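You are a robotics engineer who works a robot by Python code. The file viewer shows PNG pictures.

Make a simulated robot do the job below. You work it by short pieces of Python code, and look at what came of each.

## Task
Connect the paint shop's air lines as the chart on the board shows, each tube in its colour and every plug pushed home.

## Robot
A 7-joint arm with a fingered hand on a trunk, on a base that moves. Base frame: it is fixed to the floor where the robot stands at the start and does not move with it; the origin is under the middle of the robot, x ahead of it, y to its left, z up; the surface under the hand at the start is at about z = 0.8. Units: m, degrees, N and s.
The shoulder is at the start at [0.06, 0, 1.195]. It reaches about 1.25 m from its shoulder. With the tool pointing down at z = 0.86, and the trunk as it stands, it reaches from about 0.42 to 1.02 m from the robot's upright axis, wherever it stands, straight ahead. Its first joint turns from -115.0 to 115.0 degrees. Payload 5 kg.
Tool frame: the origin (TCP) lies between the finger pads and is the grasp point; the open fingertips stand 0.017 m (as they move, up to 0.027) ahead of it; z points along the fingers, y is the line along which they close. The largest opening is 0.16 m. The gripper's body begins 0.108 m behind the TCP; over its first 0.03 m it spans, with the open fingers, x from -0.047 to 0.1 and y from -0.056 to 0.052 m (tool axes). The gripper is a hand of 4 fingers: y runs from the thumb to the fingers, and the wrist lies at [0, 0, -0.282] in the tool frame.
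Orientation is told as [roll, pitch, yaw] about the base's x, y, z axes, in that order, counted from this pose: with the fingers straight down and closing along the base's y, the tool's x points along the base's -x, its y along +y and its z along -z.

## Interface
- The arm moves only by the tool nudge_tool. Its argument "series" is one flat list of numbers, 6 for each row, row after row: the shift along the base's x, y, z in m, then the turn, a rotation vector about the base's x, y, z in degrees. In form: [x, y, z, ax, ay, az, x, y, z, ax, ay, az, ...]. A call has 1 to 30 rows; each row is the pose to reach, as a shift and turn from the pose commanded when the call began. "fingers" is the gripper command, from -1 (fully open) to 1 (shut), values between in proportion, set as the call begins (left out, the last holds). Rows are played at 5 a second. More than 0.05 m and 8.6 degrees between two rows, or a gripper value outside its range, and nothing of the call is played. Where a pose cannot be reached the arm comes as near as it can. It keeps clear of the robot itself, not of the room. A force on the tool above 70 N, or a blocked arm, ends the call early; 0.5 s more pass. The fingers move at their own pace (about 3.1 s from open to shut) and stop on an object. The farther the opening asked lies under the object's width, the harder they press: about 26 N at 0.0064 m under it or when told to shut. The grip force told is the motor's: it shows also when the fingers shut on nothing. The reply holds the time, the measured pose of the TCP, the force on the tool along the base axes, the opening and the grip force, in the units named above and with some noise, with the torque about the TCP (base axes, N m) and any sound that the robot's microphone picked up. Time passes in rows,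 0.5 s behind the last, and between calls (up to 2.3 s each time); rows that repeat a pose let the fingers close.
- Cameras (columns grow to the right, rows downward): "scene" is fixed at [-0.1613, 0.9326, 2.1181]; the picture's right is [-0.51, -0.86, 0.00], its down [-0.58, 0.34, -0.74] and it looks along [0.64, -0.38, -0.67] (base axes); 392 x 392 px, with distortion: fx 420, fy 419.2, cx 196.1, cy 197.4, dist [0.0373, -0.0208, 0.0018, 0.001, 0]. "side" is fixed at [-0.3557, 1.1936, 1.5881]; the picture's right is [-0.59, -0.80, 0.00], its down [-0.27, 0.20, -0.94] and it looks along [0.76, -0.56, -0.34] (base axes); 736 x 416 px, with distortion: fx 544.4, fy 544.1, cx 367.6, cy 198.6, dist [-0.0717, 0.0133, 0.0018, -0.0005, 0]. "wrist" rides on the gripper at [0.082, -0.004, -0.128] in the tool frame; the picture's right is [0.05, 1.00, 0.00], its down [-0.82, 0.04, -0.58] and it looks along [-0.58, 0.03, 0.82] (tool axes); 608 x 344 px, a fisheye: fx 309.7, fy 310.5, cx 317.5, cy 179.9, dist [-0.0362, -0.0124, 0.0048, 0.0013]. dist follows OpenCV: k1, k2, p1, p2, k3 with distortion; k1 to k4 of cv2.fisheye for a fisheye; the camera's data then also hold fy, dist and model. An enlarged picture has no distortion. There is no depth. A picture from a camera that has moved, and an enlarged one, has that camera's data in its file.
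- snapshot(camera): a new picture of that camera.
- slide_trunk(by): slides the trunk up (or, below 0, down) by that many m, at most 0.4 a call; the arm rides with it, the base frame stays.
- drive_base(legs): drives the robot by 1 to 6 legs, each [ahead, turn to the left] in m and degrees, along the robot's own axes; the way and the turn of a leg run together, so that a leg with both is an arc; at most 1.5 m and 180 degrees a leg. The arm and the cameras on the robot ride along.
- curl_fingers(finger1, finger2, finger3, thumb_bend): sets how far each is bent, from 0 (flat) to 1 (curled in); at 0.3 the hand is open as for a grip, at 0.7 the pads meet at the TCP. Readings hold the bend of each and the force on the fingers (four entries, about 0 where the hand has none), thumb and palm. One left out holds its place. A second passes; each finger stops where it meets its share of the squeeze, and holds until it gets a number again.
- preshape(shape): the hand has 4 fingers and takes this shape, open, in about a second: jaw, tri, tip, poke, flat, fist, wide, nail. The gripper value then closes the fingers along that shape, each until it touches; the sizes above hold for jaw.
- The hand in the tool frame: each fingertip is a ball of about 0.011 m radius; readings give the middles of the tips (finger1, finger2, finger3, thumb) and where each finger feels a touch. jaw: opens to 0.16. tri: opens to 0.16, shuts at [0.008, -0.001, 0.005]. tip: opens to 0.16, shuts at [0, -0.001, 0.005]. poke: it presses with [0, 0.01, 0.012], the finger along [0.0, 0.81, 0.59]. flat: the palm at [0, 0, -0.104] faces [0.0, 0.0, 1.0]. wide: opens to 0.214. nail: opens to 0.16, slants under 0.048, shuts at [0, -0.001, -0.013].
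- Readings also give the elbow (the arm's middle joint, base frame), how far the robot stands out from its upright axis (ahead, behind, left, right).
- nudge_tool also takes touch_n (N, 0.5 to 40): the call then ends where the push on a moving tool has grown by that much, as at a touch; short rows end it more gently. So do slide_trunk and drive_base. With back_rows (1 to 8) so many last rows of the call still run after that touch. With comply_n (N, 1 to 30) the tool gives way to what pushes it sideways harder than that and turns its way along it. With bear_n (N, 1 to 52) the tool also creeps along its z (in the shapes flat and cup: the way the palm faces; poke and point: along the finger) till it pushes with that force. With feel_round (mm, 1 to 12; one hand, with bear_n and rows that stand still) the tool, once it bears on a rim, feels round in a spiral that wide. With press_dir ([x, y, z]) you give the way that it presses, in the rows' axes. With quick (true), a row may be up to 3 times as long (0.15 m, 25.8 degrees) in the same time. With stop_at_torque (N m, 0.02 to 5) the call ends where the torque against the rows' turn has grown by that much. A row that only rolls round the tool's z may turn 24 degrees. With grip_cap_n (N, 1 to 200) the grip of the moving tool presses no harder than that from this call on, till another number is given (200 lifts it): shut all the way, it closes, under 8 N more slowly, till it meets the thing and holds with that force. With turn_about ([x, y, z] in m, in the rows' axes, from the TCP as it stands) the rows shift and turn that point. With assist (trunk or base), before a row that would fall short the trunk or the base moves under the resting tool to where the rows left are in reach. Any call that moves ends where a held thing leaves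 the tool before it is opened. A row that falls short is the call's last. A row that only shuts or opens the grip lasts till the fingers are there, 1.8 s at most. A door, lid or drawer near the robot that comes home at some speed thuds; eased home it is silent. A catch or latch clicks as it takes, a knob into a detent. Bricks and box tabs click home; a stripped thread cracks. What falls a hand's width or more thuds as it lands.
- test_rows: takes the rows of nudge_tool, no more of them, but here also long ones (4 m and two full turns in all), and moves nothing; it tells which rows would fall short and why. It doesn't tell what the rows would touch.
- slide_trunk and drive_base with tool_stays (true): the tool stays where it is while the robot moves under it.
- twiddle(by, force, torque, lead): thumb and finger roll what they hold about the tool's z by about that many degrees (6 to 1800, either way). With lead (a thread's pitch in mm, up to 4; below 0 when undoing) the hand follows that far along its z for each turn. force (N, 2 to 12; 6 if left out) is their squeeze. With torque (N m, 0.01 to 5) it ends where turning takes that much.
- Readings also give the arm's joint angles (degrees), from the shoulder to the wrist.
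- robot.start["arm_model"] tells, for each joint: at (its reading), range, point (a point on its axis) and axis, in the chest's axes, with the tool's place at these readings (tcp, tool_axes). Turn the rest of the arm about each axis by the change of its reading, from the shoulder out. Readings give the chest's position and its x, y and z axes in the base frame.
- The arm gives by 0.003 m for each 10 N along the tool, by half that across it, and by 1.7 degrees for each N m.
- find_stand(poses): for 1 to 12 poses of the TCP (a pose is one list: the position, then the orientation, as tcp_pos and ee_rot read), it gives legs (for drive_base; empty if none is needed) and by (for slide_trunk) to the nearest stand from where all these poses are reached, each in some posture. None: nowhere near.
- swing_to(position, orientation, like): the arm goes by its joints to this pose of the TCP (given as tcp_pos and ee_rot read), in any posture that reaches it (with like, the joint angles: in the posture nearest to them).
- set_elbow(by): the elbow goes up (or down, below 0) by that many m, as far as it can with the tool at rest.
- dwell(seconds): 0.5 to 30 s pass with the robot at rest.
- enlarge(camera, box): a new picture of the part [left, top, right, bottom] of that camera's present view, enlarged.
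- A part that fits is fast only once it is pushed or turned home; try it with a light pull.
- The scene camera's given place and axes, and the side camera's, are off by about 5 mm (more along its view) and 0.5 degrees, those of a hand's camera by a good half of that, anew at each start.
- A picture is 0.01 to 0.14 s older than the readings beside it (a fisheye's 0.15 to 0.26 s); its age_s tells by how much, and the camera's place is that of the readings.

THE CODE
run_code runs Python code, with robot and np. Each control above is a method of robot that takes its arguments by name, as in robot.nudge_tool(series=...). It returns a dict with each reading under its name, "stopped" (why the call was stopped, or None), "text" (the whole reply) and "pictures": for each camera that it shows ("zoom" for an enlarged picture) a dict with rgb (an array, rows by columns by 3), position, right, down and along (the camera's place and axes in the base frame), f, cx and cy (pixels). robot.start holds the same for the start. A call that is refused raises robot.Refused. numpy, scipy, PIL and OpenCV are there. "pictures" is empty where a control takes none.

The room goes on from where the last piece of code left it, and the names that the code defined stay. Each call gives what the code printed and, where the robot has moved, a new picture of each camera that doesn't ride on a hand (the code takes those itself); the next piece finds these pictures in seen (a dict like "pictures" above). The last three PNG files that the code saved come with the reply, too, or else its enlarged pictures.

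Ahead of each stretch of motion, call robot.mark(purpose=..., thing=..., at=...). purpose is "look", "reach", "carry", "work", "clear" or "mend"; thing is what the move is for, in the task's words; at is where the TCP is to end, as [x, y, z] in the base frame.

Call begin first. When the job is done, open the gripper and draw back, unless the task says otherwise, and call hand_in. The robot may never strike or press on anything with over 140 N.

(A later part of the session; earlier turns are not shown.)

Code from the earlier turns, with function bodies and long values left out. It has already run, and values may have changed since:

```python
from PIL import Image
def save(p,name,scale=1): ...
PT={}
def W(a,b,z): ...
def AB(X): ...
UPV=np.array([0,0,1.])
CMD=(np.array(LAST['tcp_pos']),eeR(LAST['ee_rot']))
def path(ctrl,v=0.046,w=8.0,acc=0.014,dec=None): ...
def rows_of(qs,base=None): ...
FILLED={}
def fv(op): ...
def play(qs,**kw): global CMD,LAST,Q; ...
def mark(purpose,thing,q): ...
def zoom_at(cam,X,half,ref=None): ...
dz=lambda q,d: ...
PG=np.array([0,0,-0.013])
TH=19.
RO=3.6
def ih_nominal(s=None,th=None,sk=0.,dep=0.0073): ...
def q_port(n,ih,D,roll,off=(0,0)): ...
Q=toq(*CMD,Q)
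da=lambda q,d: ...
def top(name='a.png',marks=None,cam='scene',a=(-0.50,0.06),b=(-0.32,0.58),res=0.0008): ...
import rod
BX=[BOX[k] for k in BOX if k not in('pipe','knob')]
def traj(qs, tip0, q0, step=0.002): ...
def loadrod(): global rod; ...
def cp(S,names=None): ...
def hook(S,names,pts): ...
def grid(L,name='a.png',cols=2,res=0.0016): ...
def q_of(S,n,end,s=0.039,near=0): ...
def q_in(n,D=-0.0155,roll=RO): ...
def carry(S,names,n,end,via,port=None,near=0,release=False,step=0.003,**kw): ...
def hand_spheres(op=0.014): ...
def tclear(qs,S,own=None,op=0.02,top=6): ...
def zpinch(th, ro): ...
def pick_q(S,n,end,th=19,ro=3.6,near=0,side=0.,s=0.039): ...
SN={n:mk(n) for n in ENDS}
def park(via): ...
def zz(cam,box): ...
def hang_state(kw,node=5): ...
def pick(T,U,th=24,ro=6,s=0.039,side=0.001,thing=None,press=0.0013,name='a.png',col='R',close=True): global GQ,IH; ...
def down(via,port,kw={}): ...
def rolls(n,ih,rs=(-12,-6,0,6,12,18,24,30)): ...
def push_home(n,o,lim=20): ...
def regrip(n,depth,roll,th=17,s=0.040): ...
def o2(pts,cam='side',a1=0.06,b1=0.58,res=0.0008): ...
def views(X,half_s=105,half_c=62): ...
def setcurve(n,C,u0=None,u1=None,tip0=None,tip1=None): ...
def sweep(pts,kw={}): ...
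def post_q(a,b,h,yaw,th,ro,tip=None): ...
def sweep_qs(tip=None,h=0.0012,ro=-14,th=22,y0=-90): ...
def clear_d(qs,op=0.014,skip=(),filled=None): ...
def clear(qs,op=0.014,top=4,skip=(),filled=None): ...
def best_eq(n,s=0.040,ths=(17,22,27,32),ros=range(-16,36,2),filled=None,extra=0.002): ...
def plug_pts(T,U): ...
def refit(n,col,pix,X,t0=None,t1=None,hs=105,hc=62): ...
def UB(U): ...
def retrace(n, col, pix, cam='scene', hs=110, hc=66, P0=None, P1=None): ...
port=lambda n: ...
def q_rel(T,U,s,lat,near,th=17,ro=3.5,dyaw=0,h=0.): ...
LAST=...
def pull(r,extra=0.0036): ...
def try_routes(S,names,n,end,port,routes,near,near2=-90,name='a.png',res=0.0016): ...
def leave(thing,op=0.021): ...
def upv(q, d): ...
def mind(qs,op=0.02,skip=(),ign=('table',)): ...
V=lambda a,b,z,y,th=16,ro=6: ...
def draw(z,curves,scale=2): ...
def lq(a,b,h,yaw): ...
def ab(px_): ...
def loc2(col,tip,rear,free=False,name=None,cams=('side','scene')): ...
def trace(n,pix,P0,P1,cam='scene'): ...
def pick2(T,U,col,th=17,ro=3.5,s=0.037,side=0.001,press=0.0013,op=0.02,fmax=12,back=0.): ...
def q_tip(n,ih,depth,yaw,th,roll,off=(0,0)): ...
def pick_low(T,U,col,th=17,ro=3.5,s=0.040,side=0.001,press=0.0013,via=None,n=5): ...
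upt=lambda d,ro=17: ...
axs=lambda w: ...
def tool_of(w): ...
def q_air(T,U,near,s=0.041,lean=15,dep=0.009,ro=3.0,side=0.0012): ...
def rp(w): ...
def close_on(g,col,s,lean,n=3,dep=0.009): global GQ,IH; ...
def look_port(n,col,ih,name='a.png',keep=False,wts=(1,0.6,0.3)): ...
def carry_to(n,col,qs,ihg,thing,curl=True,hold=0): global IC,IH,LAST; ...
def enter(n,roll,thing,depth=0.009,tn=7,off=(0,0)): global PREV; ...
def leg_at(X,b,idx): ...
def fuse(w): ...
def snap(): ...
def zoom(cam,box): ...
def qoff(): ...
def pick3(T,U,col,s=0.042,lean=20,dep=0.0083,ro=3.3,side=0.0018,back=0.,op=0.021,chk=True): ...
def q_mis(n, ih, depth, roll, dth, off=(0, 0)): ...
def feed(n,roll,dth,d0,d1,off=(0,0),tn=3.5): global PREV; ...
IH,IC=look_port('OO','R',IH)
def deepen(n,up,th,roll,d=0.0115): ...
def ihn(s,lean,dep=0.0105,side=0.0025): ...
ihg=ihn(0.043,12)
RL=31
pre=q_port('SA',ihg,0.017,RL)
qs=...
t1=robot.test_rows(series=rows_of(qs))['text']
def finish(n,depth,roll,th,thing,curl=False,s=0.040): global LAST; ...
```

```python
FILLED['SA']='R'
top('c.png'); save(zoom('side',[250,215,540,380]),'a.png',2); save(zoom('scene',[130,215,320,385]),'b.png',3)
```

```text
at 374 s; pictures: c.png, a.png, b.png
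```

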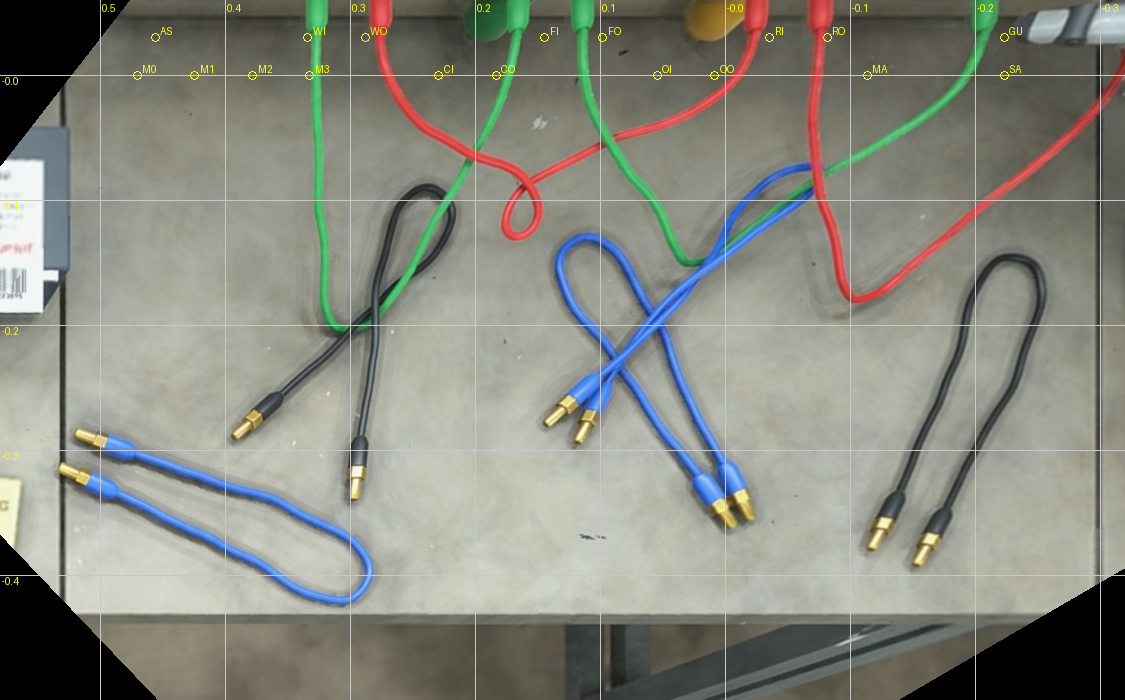

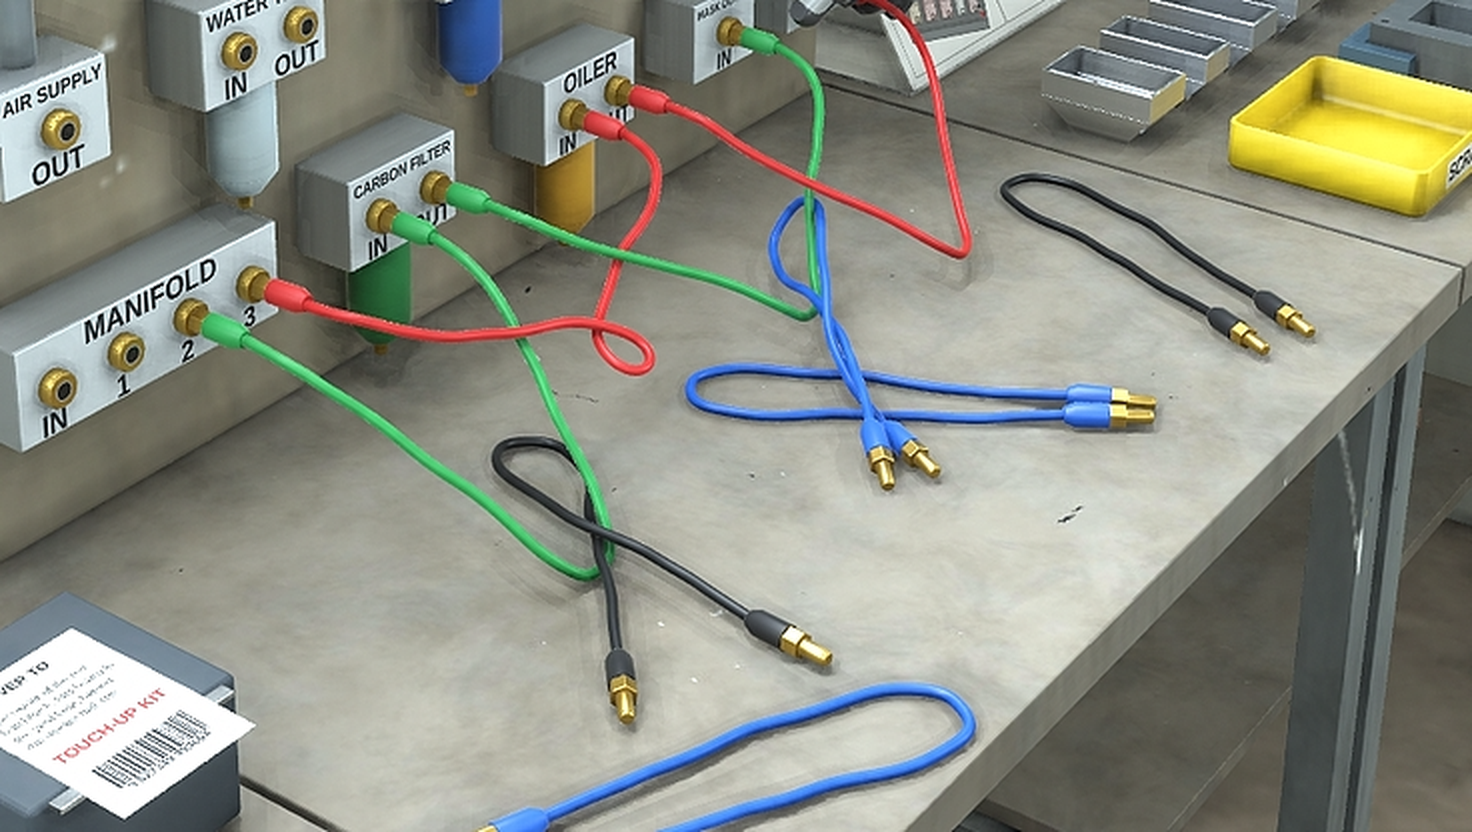

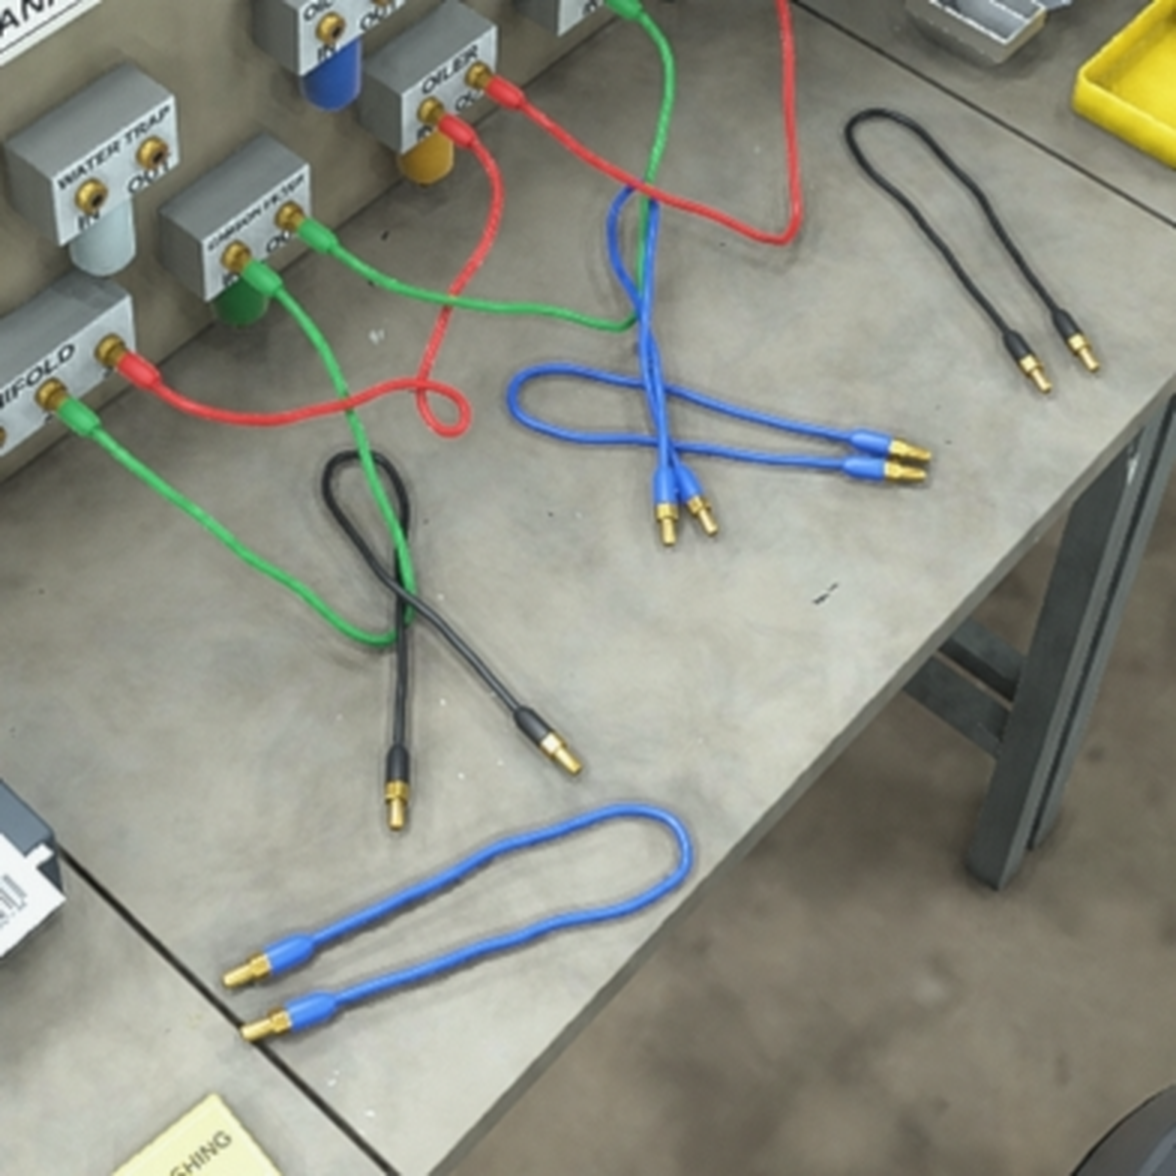

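```python
import inspect
print(Q, FILLED)
names=[k for k,v in globals().items() if inspect.isfunction(v) and not k.startswith('_')]
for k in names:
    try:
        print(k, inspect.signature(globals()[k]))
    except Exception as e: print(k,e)
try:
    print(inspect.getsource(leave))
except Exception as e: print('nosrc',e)
top('t0.png','scene')
```

```text
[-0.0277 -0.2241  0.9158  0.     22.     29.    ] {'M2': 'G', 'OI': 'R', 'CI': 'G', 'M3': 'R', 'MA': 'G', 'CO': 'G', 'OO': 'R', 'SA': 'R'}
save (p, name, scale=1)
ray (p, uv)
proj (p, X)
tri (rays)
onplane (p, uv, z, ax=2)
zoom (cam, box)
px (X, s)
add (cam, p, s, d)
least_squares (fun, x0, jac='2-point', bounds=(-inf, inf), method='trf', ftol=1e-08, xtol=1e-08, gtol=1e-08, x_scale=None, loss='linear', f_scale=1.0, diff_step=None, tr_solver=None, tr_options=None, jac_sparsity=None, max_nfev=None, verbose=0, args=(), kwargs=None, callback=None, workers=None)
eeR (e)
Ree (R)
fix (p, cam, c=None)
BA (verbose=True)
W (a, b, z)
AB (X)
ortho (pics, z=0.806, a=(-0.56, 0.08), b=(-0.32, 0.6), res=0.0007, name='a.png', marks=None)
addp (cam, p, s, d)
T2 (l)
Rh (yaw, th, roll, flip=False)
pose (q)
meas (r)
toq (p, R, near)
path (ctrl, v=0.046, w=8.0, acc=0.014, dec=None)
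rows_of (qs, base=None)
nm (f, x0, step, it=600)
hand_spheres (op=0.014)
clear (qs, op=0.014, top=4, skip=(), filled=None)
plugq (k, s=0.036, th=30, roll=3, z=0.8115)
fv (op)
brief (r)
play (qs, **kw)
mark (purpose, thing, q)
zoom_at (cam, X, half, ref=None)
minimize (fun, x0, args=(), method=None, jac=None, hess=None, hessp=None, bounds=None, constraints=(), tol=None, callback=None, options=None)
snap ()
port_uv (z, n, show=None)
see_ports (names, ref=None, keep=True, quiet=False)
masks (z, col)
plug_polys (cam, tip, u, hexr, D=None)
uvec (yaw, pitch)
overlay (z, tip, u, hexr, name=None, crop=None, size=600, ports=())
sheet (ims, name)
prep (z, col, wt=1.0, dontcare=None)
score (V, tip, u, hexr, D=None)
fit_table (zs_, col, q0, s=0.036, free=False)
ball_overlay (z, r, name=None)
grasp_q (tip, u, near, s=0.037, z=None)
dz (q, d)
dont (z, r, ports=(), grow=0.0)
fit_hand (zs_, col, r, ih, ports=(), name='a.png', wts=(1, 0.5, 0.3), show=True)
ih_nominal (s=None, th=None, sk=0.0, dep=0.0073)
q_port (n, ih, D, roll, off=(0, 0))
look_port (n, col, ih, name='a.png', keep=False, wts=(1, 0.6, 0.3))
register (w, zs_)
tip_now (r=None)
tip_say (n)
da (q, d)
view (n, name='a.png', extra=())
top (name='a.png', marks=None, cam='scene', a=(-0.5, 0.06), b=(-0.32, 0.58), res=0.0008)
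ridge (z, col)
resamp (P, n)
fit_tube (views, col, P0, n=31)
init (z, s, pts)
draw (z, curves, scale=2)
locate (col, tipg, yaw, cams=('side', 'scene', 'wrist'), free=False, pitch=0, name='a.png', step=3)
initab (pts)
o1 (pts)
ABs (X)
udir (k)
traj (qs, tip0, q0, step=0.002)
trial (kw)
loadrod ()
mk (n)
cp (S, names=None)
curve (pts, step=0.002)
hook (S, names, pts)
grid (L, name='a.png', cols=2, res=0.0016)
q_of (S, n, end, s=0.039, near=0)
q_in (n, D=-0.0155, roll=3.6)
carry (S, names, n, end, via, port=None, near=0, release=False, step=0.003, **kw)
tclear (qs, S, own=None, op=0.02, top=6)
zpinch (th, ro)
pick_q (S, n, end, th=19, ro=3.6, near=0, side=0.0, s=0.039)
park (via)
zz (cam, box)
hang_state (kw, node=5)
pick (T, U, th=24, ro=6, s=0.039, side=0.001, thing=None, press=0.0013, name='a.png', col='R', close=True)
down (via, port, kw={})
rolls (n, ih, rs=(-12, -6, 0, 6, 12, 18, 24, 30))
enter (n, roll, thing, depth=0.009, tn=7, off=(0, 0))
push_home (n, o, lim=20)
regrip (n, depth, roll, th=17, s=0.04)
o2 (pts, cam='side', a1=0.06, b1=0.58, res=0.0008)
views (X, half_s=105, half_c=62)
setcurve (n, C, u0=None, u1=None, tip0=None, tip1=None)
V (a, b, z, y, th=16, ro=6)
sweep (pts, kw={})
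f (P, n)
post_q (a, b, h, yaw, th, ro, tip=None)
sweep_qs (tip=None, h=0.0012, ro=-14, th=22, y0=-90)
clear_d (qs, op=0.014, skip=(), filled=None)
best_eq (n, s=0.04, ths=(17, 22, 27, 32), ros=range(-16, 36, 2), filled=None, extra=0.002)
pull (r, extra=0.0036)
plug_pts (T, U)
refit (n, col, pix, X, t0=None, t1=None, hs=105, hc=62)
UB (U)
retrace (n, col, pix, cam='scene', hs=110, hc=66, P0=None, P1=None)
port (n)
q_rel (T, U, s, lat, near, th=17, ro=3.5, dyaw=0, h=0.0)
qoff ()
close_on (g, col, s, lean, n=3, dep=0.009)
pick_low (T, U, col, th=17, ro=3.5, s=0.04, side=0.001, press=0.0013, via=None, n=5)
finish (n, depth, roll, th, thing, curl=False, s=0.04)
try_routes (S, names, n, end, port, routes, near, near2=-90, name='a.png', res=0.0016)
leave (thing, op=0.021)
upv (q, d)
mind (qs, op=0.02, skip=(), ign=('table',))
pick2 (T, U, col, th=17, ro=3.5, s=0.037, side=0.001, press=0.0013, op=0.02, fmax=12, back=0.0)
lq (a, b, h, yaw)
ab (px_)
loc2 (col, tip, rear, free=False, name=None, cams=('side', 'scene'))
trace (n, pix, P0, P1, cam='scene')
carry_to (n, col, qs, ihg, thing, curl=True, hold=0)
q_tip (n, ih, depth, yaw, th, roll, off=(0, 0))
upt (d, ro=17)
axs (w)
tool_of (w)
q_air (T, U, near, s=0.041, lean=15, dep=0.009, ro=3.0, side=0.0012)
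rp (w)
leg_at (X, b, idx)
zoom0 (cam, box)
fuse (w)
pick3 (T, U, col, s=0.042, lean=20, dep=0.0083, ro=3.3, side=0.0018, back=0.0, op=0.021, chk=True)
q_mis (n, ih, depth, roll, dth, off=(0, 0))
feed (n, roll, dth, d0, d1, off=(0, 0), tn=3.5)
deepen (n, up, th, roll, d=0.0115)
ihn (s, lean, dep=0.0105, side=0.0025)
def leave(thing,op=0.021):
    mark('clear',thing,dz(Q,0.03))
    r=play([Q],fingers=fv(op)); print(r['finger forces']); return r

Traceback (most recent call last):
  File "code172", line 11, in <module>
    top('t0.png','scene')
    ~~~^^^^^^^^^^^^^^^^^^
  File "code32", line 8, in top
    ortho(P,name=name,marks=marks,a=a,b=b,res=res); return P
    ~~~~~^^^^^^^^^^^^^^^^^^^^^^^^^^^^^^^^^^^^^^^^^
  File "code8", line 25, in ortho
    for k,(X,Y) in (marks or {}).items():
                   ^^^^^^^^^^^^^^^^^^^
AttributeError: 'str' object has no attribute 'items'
at 374 s; pictures: 880_zoom.png, 881_zoom.png, 882_zoom.png
```

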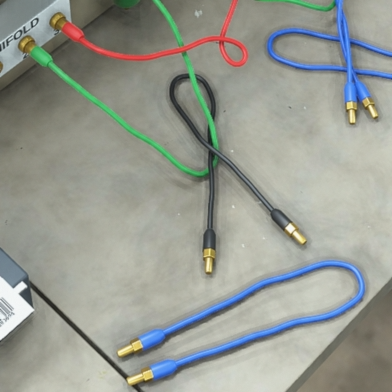

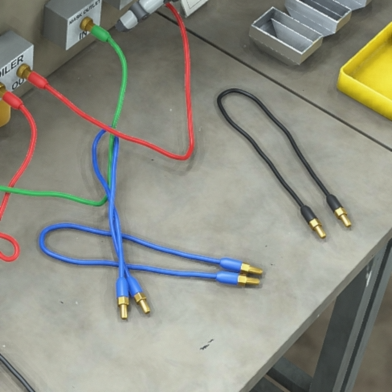

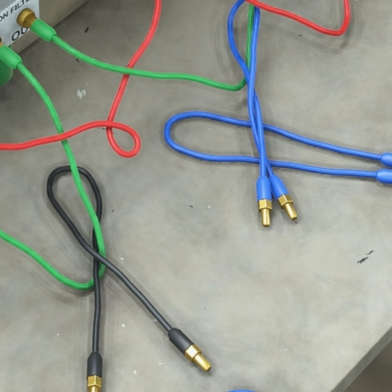

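```python
print({k:np.round(AB(v),4) for k,v in PT.items()})
print(SN.keys(), TH, RO, PG)
_=top('t0.png')
```

```text
{'AS': array([0.    , 0.4557, 1.0496]), 'CI': array([-0.    ,  0.2291,  0.9149]), 'CO': array([0.    , 0.1831, 0.9149]), 'FI': array([-0.    ,  0.1441,  1.0496]), 'FO': array([-0.    ,  0.098 ,  1.0496]), 'GU': array([ 0.    , -0.2236,  1.0497]), 'M0': array([0.    , 0.4701, 0.9149]), 'M1': array([0.    , 0.424 , 0.9149]), 'M2': array([-0.    ,  0.378 ,  0.9149]), 'M3': array([0.   , 0.332, 0.915]), 'MA': array([ 0.    , -0.1136,  0.9149]), 'OI': array([0.    , 0.0541, 0.9149]), 'OO': array([0.    , 0.0082, 0.9149]), 'RI': array([-0.    , -0.0357,  1.0496]), 'RO': array([-0.    , -0.0818,  1.0496]), 'SA': array([-0.    , -0.2233,  0.9149]), 'T1': array([-0.223 ,  0.1609,  0.7997]), 'T2': array([-0.3022,  0.32  ,  0.7999]), 'T3': array([-0.2155,  0.3625,  0.7997]), 'T4': array([-0.148 , -0.0756,  0.7998]), 'T5': array([-0.3393, -0.0486,  0.8058]), 'T6': array([-0.4142,  0.3095,  0.7998]), 'T7': array([0.0219, 0.0777, 0.7997]), 'T8': array([ 0.0104, -0.1376,  0.8002]), 'WI': array([-0.    ,  0.3339,  1.0497]), 'WO': array([-0.    ,  0.2879,  1.0496])}
dict_keys(['G1', 'R1', 'B2', 'K1', 'B1', 'R2', 'G2', 'B3', 'K2']) 19.0 3.6 [ 0.     0.    -0.013]
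at 374 s; pictures: t0.png
```

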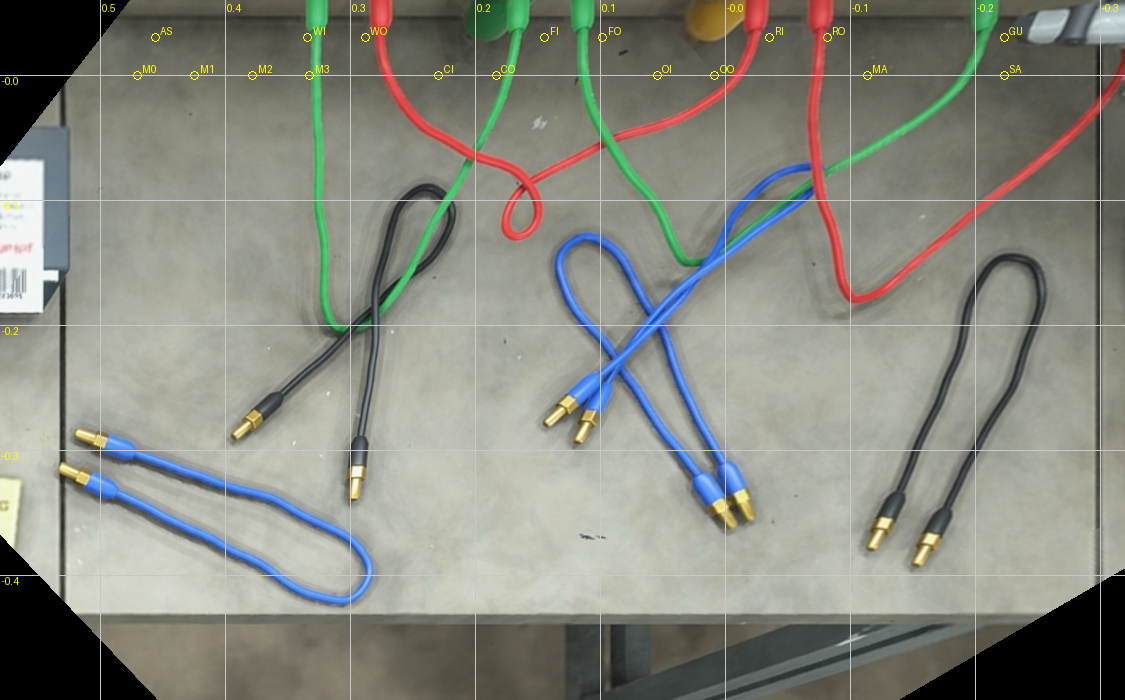

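```python
Pb=loc2('B',(76,433),(137,452),name='a.png'); Pf=loc2('B',(60,467),(120,492),name='b.png')
K1a=loc2('K',(233,438),(280,395)); K1b=loc2('K',(355,498),(360,437))
trace('K1',[(300,377,4),(330,350,6),(352,328,9),(380,298,4),(410,275,3),(440,252,3),(453,220,3),(447,195,3),(428,186,3),(405,196,3),(392,222,3),(385,260,8),(379,295,11),(375,335,10),(370,375,5),(364,410,5)],K1a,K1b)
print(SN['B1'].X[[0,1,-2,-1]])
d=Pb[0]-Pf[0]; print(d@Pf[1], d@np.cross(UPV,Pf[1]))
grid([SN],'c.png',cols=1,res=0.001)
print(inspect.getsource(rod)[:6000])
```

```text
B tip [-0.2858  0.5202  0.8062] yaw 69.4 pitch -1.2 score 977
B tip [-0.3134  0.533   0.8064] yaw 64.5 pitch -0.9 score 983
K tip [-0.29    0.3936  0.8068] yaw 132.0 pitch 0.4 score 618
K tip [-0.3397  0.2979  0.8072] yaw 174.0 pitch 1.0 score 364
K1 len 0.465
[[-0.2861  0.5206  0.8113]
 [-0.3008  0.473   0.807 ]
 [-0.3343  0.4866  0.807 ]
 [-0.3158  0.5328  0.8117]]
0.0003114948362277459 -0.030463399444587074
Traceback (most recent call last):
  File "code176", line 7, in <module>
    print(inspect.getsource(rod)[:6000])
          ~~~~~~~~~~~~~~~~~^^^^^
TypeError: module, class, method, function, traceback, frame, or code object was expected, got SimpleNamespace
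at 374 s; pictures: a.png, b.png, c.png
```

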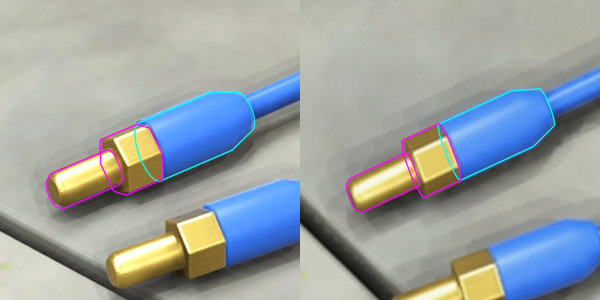

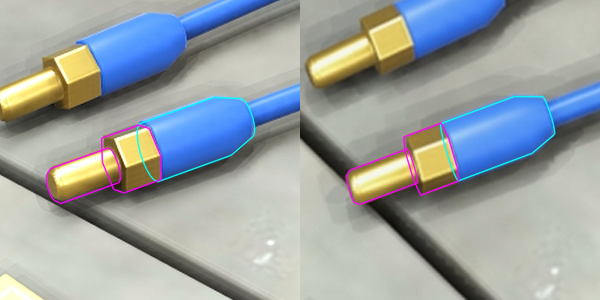

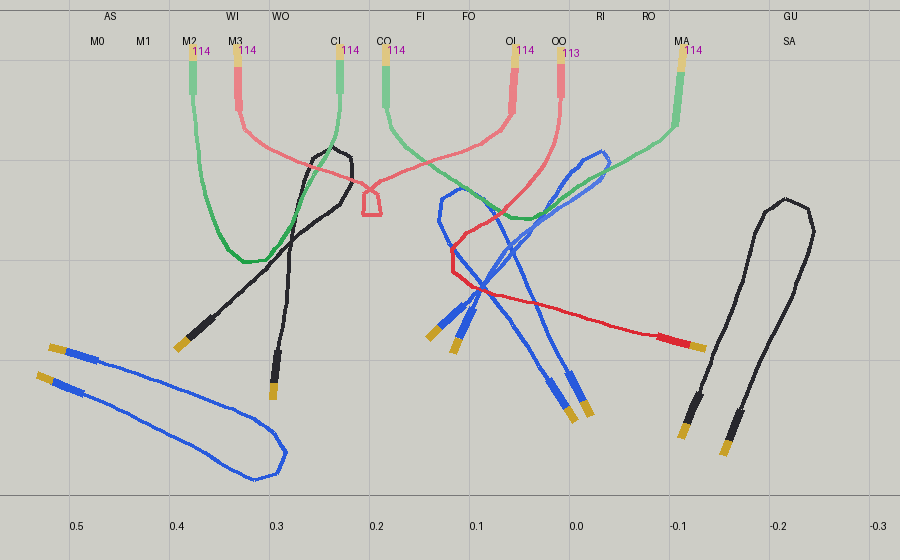

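```python
import time
trace('B1',[(165,462,4),(200,474,3),(240,488,3),(275,497,3),(310,516,3),(345,533,3),(366,553,3),(370,572,3),(361,593,3),(340,602,3),(305,596,3),(275,578,3),(245,556,3),(205,538,3),(160,514,3)],Pb,Pf)
print(SN['R1'].pin.keys(), SN['R1'].X[[0,-1]])
t0=time.time()
e_=1 if 0 in SN['R1'].pin else 0
S1=carry(SN,['R1'],'R1',e_,[(-0.27,-0.14,0.93,-90),(-0.2,-0.22,0.95,-30)],port='SA',near=-100)
SN['R1']=S1['R1']
T,U=Pb; l=np.cross(UPV,U)
p0=AB(T-U*0.047+l*0.018); p1=AB(T-U*0.047-l*0.036)
print(p0,p1)
S2=hook(SN,['B1','K1','G1'],[p0[:2],p1[:2]])
print(time.time()-t0)
grid([SN,S2],'c.png',cols=1,res=0.0012)
```

```text
B1 len 0.463
dict_keys([1]) [[-0.2896 -0.136   0.8057]
 [ 0.0126  0.0082  0.914 ]]
[-0.3192  0.4825  0.8072] [-0.2687  0.4635  0.8072]
4.310681343078613
at 374 s; pictures: c.png
```

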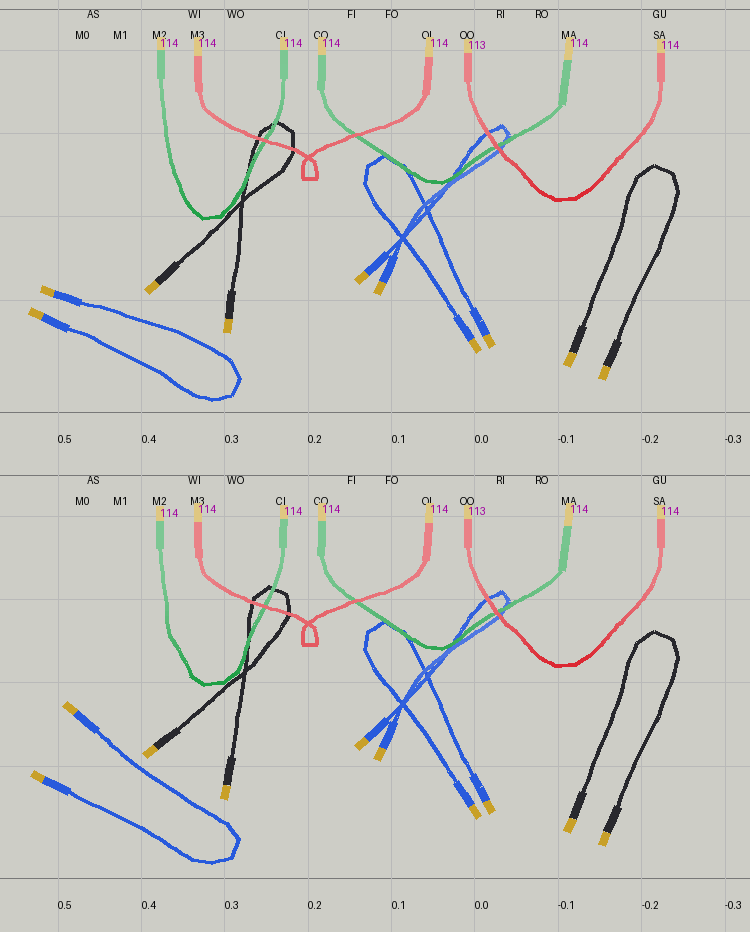

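```python
S2['K1']=SN['K1']; S2['G1']=SN['G1']
routes={
'A':[(-0.33,0.49,1.0,64),(-0.33,0.47,1.25,30),(-0.33,0.46,1.27,0),(-0.25,0.45,1.10,0),(-0.16,0.43,0.96,0)],
'B':[(-0.33,0.51,1.0,64),(-0.33,0.52,1.25,40),(-0.30,0.50,1.27,10),(-0.22,0.47,1.10,0),(-0.15,0.43,0.96,0)],
'C':[(-0.33,0.49,1.0,64),(-0.33,0.40,1.25,40),(-0.33,0.25,1.27,20),(-0.27,0.30,1.12,20),(-0.16,0.41,0.96,10)],
'D':[(-0.33,0.49,1.0,64),(-0.33,0.49,1.20,40),(-0.28,0.47,1.20,10),(-0.2,0.45,1.08,0),(-0.15,0.43,0.96,0)],
}
t0=time.time()
RR=try_routes(S2,['B1'],'B1',1,'M1',routes,64,near2=-90,name='a.png',res=0.0016); print(time.time()-t0)
```

```text
A [  -0.3783    0.4177 -173.7351] h [0.806 0.806] | thtip-table 1@0, f1-table 2@0 | f1-K1[21] -9
B [  -0.3018    0.4569 -198.7924] h [0.806 0.806] | thtip-table 1@0, f1-table 2@0 | 
C [  -0.3128    0.3193 -151.8822] h [0.806 0.807] | thtip-table 1@0, f1-table 2@0 | f2tip-K1[20] -7, f2-K1[20] 3
D [  -0.1751    0.4973 -234.9207] h [0.806 0.806] | th-parcel -10@0, thtip-parcel 1@0 | cam-B1[17] -10, cam-G1[4] 11
23.143067598342896
at 374 s; pictures: a.png
```

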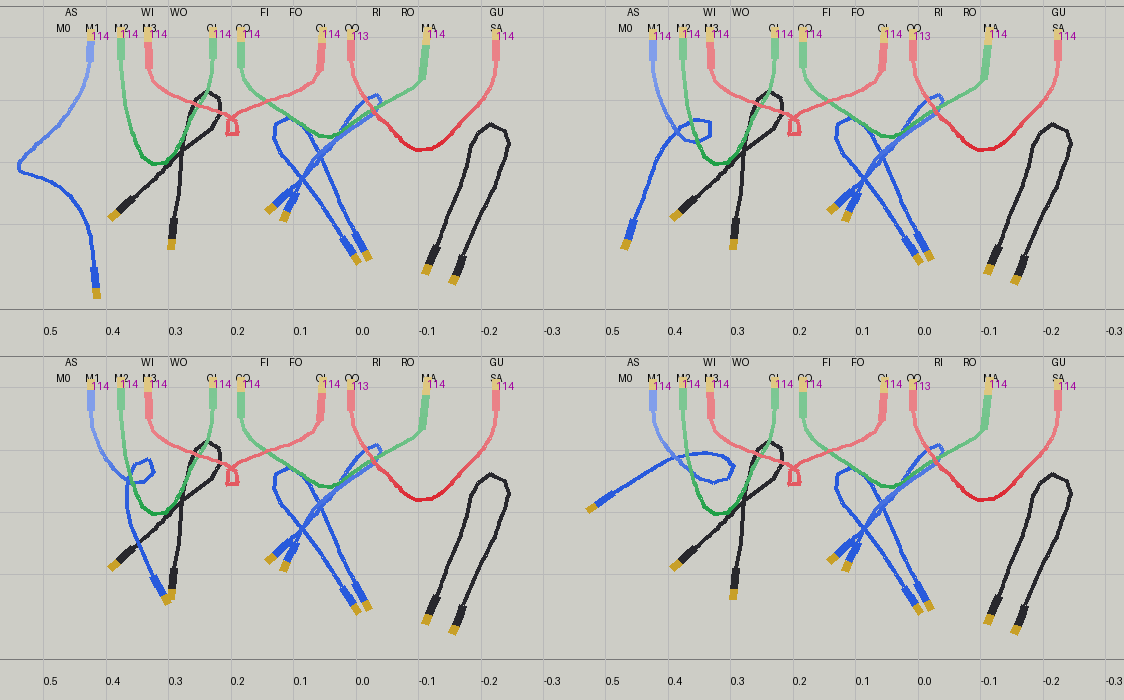

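```python
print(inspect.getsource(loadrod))
import os
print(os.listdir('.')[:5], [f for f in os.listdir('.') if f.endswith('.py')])
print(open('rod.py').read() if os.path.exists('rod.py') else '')
print(os.cpu_count())
```

```text
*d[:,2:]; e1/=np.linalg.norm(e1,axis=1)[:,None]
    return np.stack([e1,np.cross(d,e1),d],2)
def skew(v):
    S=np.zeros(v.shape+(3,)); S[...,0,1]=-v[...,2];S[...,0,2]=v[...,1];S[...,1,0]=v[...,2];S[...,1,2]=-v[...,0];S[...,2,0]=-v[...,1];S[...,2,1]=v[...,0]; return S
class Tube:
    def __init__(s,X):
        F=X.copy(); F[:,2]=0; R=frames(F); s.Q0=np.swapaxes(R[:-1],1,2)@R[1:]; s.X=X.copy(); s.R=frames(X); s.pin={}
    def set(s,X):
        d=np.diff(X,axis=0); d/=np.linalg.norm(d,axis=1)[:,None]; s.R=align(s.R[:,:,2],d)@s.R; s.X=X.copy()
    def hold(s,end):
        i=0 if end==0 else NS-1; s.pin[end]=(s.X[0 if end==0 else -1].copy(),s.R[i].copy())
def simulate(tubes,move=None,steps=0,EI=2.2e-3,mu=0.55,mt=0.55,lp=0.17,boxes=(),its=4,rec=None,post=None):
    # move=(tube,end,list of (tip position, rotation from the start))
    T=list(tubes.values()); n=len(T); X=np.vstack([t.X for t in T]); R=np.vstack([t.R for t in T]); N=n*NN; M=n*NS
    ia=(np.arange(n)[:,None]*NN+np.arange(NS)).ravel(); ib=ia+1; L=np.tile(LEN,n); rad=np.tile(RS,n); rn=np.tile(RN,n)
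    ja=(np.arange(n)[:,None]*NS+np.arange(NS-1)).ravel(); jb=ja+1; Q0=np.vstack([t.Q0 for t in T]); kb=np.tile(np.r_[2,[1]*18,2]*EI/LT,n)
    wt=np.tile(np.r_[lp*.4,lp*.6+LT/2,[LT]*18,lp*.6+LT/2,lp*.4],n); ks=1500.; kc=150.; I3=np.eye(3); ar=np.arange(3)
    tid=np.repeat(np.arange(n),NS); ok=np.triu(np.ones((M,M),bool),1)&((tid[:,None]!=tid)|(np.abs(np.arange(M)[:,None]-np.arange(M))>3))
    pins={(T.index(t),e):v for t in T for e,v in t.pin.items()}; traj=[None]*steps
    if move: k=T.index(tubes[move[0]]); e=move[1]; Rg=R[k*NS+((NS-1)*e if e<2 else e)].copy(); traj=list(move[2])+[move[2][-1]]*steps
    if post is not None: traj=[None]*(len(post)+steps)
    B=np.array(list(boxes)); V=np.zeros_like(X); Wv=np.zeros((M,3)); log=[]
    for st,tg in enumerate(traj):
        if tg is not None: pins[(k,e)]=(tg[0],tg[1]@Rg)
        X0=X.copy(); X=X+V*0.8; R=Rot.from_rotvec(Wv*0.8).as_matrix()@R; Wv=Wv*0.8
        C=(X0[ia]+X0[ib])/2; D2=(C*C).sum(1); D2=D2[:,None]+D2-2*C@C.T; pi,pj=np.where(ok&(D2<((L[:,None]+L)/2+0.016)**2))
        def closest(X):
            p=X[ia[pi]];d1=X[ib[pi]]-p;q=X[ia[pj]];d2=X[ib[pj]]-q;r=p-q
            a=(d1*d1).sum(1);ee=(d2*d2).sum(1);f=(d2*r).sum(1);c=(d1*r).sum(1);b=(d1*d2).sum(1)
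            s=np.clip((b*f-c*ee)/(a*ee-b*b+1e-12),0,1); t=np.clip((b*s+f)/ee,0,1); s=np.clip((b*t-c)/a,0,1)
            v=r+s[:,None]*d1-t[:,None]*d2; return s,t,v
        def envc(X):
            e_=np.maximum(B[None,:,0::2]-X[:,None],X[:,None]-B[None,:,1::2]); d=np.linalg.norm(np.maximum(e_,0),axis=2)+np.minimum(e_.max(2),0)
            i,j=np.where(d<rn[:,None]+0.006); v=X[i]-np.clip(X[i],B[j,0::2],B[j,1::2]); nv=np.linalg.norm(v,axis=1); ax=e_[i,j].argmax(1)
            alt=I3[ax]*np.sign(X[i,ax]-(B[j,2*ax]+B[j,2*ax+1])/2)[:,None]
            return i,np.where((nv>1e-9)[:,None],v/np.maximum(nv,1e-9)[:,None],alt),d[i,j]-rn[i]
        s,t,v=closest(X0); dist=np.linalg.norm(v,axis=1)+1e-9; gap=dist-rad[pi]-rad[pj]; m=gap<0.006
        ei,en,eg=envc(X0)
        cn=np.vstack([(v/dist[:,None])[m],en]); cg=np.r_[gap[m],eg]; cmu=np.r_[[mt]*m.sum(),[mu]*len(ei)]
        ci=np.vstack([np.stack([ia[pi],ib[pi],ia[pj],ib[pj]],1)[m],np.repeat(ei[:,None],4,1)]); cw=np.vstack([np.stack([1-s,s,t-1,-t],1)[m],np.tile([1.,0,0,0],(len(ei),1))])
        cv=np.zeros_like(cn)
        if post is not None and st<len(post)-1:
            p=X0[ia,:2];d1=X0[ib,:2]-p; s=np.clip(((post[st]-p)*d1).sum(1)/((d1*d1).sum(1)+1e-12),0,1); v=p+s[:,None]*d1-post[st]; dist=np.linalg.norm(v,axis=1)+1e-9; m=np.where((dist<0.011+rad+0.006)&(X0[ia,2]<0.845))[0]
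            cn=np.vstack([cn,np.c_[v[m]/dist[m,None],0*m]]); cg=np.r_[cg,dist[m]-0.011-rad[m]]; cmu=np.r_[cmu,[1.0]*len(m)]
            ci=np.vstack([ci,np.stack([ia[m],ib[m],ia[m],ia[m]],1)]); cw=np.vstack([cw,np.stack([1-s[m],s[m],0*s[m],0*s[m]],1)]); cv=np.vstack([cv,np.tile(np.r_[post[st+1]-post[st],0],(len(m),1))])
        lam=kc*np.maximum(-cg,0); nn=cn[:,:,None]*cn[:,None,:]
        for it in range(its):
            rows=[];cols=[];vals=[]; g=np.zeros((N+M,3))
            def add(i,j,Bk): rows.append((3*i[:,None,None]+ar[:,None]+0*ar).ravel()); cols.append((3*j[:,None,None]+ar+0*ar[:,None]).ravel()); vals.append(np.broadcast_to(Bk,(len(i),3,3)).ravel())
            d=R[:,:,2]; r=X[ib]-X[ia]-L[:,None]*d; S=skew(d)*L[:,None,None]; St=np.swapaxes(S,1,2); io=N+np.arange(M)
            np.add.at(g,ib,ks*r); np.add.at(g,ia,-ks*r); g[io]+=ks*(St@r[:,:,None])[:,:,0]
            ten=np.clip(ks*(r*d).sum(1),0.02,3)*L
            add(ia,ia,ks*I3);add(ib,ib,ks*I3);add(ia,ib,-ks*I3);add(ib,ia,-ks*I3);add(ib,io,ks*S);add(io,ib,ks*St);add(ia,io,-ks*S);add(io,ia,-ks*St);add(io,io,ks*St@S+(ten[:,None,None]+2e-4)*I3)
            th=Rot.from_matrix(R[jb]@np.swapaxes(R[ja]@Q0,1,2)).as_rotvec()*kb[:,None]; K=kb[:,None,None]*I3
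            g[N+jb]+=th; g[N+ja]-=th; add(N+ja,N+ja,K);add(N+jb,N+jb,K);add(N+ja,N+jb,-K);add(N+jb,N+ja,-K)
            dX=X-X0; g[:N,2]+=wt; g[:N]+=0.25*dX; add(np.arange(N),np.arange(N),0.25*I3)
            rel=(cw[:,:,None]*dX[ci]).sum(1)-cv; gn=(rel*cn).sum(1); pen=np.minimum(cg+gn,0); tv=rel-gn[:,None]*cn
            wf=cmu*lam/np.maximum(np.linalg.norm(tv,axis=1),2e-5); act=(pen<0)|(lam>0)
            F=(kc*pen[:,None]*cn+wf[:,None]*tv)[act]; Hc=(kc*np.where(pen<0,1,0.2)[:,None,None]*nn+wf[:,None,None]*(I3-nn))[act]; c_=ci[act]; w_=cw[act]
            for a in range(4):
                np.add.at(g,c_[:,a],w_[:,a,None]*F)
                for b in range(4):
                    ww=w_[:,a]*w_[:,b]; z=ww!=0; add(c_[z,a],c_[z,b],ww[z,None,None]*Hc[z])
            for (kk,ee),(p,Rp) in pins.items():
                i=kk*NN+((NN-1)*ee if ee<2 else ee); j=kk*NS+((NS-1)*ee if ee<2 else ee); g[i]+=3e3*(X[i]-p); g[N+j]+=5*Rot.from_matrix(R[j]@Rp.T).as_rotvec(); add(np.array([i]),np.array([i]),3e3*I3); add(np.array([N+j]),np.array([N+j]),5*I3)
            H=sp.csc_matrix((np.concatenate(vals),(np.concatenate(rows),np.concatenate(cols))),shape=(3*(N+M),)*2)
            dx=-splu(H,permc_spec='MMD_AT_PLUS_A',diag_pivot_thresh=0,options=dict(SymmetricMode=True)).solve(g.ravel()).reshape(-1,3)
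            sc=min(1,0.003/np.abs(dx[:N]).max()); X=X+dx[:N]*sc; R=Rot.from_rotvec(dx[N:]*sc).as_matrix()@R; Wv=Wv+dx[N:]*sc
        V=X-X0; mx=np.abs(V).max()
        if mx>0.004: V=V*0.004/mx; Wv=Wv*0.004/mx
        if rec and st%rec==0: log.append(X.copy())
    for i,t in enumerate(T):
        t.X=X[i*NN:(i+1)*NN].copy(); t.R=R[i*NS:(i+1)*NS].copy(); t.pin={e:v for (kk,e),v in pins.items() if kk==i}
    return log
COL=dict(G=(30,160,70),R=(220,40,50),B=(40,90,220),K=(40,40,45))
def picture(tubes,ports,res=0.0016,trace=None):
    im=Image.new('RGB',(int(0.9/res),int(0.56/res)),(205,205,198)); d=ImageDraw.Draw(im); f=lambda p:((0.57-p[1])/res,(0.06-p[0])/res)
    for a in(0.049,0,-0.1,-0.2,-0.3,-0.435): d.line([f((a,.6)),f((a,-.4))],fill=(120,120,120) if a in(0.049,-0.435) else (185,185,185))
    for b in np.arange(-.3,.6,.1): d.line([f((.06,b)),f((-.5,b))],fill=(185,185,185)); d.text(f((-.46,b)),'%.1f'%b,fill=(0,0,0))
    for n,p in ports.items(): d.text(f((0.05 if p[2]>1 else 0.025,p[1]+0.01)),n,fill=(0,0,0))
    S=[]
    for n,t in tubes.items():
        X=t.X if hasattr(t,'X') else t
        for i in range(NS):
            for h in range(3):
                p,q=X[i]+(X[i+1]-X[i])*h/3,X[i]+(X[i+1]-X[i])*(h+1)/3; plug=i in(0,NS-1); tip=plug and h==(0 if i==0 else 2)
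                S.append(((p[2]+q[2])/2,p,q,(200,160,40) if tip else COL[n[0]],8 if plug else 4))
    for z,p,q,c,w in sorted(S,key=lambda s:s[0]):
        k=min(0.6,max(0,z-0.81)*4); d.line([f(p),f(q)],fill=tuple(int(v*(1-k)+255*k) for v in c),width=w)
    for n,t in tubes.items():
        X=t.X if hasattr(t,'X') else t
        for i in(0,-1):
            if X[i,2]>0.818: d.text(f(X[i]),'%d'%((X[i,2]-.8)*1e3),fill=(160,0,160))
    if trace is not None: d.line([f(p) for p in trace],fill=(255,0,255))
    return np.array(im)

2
at 374 s; pictures: none, as the robot has not moved
```

```python
from PIL import ImageDraw
def film(S,names,n,end,via,port,near,step=0.004,nrec=9,**kw):
    S=dict(S); sub=cp(S,names); q0,tip=q_of(sub,n,end,near=near)
    C=[q0,dz(q0,0.04)]+[np.r_[v,TH,RO] for v in via]+[q_in(port,0.07),q_in(port,0.03)]
    qs=path(C)+[q_in(port)]; tj=traj(qs,tip,q0,step)
    log=rod.simulate(sub,move=(n,end,tj),steps=20,boxes=BX,rec=max(1,(len(tj)+20)//nrec),**kw)
    k=list(sub).index(n); S.update(sub); return S,[X[k*22:(k+1)*22] for X in log]+[sub[n].X],len(qs)
def turning(X):
    d=np.diff(X[:,:2],axis=0); y=np.unwrap(np.arctan2(d[:,1],d[:,0])); return np.degrees(y[-1]-y[0])
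def filmpic(logs,name='a.png',b0=0.62,b1=0.1,res=0.0017):
    ims=[]
    for lg in logs:
        w_=int((b0-b1)/res); im=Image.new('RGB',(w_,int(0.52/res)*2),(225,225,220)); d=ImageDraw.Draw(im); h=int(0.52/res)
        f=lambda p:((b0-p[1])/res,(0.05-p[0])/res); g=lambda p:((b0-p[1])/res,h+(1.31-p[2])/res)
        for a in(0,-0.1,-0.2,-0.3,-0.435): d.line([f((a,.7)),f((a,-.4))],fill=(170,170,170))
        for b in np.arange(-.3,.61,.1): d.line([f((.05,b)),f((-.45,b))],fill=(190,190,190)); d.text(f((-.445,b)),'%.1f'%b,fill=(0,0,0))
        for i,X in enumerate(lg):
            t=i/(len(lg)-1); c=(int(255*t),int(160*np.sin(np.pi*t)),int(255*(1-t)))
            d.line([f(p) for p in X],fill=c,width=3 if i==len(lg)-1 else 1); d.line([g(p) for p in X],fill=c,width=3 if i==len(lg)-1 else 1)
        d.line([(0,0),(0,2*h)],fill=(0,0,0)); ims.append(np.array(im))
    Image.fromarray(np.hstack(ims)).save(name)
routes={
'A':routes['A'],'B':routes['B'],
'E':[(-0.33,0.49,1.0,64),(-0.34,0.45,1.27,55),(-0.34,0.42,1.30,35),(-0.25,0.46,1.10,25),(-0.16,0.44,0.96,5)],
'F':[(-0.33,0.49,1.0,64),(-0.33,0.45,1.25,20),(-0.32,0.45,1.27,-20),(-0.25,0.45,1.10,-20),(-0.16,0.43,0.96,-5)],
}
L=[]
for k,v in routes.items():
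    S_,lg,nq=film(S2,['B1'],'B1',1,v,'M1',64); L.append(lg); print(k,nq,turning(lg[-1]),lg[-1][0])
filmpic(L)
```

```text
A 26 -21.325376074694397 [-0.4019  0.4319  0.8058]
B 25 -341.4282964032873 [-0.3346  0.463   0.8057]
E 26 -28.072824248824087 [-0.3932  0.3592  0.8058]
F 27 -4.588147927515031 [-0.4113  0.4187  0.8058]
at 374 s; pictures: a.png
```

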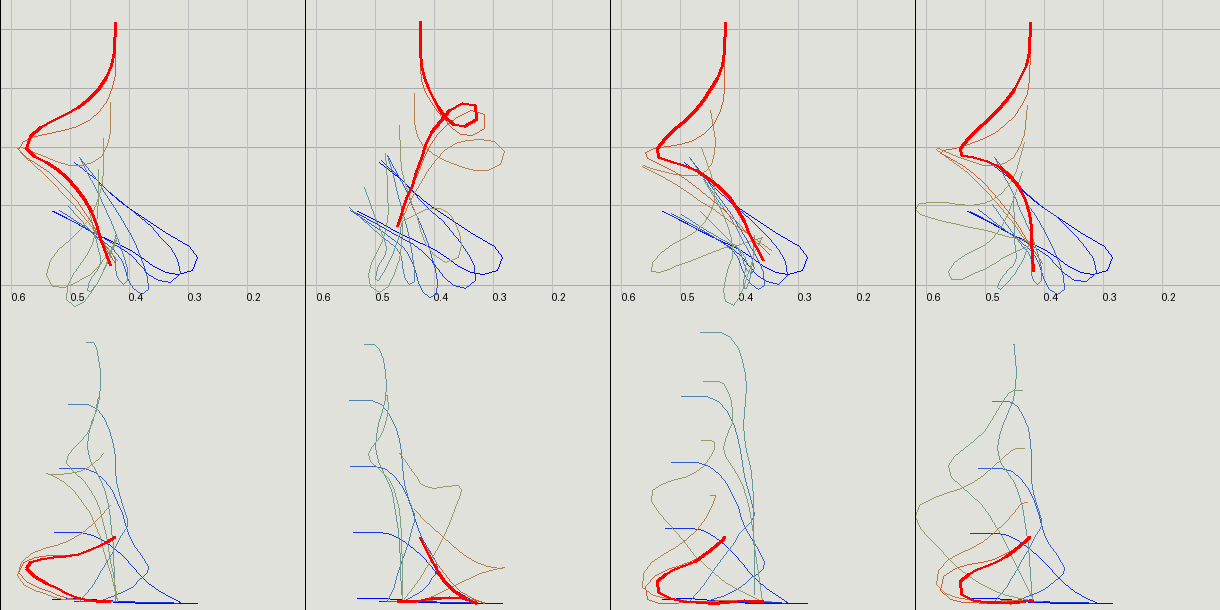

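```python
print(BX)
routes={
'G':[(-0.32,0.49,1.0,60),(-0.29,0.46,1.27,15),(-0.27,0.46,1.31,-25),(-0.22,0.48,1.12,-20),(-0.15,0.44,0.96,-5)],
'H':[(-0.32,0.49,1.0,55),(-0.28,0.47,1.27,0),(-0.26,0.47,1.30,-35),(-0.20,0.47,1.12,-30),(-0.14,0.44,0.96,-10)],
}
L=[]; t0=time.time()
for k,v in routes.items():
    for kw in ({},dict(EI=1.6e-3,mu=0.8),dict(EI=3e-3,mu=0.4)):
        S_,lg,nq=film(S2,['B1'],'B1',1,v,'M1',64,**kw); L.append(lg); g=pick_q(S_,'B1',0,17,3.5,near=-150)
        print(k,kw,nq,round(turning(lg[-1])),lg[-1][0],g[3],'|',clear(g,0.02,2),'|',tclear(g,S_,('B1',0),top=3))
filmpic(L,b0=0.62,b1=0.26); print(time.time()-t0)
```

```text
[(0.049, 0.08, -0.295, 0.52, 0.8, 1.5), (-0.435, 0.3, -1.2, 1.2, 0.7, 0.8), (0.009, 0.05, 0.308, 0.49, 0.8855, 0.94), (-0.2, -0.03, 0.535, 0.7, 0.8, 0.87), (-0.42, -0.24, -0.56, -0.38, 0.8, 0.84), (-0.22, -0.1, -0.7, -0.35, 0.8, 0.84), (0.009, 0.05, np.float64(0.41908981560052316), np.float64(0.4890898156005231), np.float64(1.0182505980585086), np.float64(1.0742505980585086)), (0.009, 0.05, np.float64(0.26212176627480505), np.float64(0.35617870691115083), np.float64(1.0183868641218619), np.float64(1.074386864121862)), (0.009, 0.046, np.float64(0.2911502365929779), np.float64(0.3271502365929779), np.float64(0.9483868641218619), np.float64(1.0183868641218619)), (0.009, 0.05, np.float64(0.07211811161119949), np.float64(0.16627430933094822), np.float64(1.0182655787095902), np.float64(1.0742655787095903)), (0.009, 0.046, np.float64(0.10119621047107386), np.float64(0.13719621047107386), np.float64(0.9482655787095903), np.float64(1.0182655787095902)), (0.009, 0.05, np.float64(-0.1078153219589704), np.float64(-0.01366711674387569), np.float64(1.0182523690619432), np.float64(1.0742523690619432)), (0.009, 0.05, np.float64(-0.26049993577068525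), np.float64(-0.19049993577068525), np.float64(1.0183866921540579), np.float64(1.074386692154058)), (0.009, 0.05, np.float64(0.15736733870081737), np.float64(0.2513067751446163), np.float64(0.8835640814512284), np.float64(0.9395640814512285)), (0.009, 0.046, np.float64(0.18633705692271682), np.float64(0.2223370569227168), np.float64(0.8135640814512285), np.float64(0.8835640814512284)), (0.009, 0.05, np.float64(-0.017582690024347), np.float64(0.07633232506272833), np.float64(0.8834863739403108), np.float64(0.9394863739403109)), (0.009, 0.046, np.float64(0.011374817519190668), np.float64(0.04737481751919066), np.float64(0.8134863739403109), np.float64(0.8834863739403108)), (0.009, 0.05, np.float64(-0.15050529557980205), np.float64(-0.08050529557980204), np.float64(0.8834704908947173), np.float64(0.9394704908947173)), (0.009, 0.05, np.float64(-0.26013217047920734), np.float64(-0.19013217047920733), np.float64(0.8835422479589804), np.float64(0.9395422479589804))]
G {} 28 -43 [-0.365   0.4217  0.8057] -137.5754347131407 | thtip-table 1@0, f1-table 2@0 | 
G {'EI': 0.0016, 'mu': 0.8} 28 -56 [-0.3359  0.442   0.8056] -124.80905265839684 | thtip-table 1@0, f1-table 2@0 | 
G {'EI': 0.003, 'mu': 0.4} 28 -314 [-0.258   0.5505  0.8056] -225.44175044175464 | th-parcel -39@0, thtip-parcel -16@0 | f1-K1[0] 10
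H {} 27 -49 [-0.3315  0.4593  0.8055] -131.89630138653388 | thtip-table 1@0, f1-table 2@0 | 
H {'EI': 0.0016, 'mu': 0.8} 27 -54 [-0.3249  0.4608  0.8055] -126.84807453973536 | thtip-table 1@0, f1-table 2@0 | 
H {'EI': 0.003, 'mu': 0.4} 27 -315 [-0.2607  0.5524  0.8056] -225.22893590397712 | th-parcel -39@0, thtip-parcel -13@0 | 
24.487860202789307
at 374 s; pictures: a.png
```

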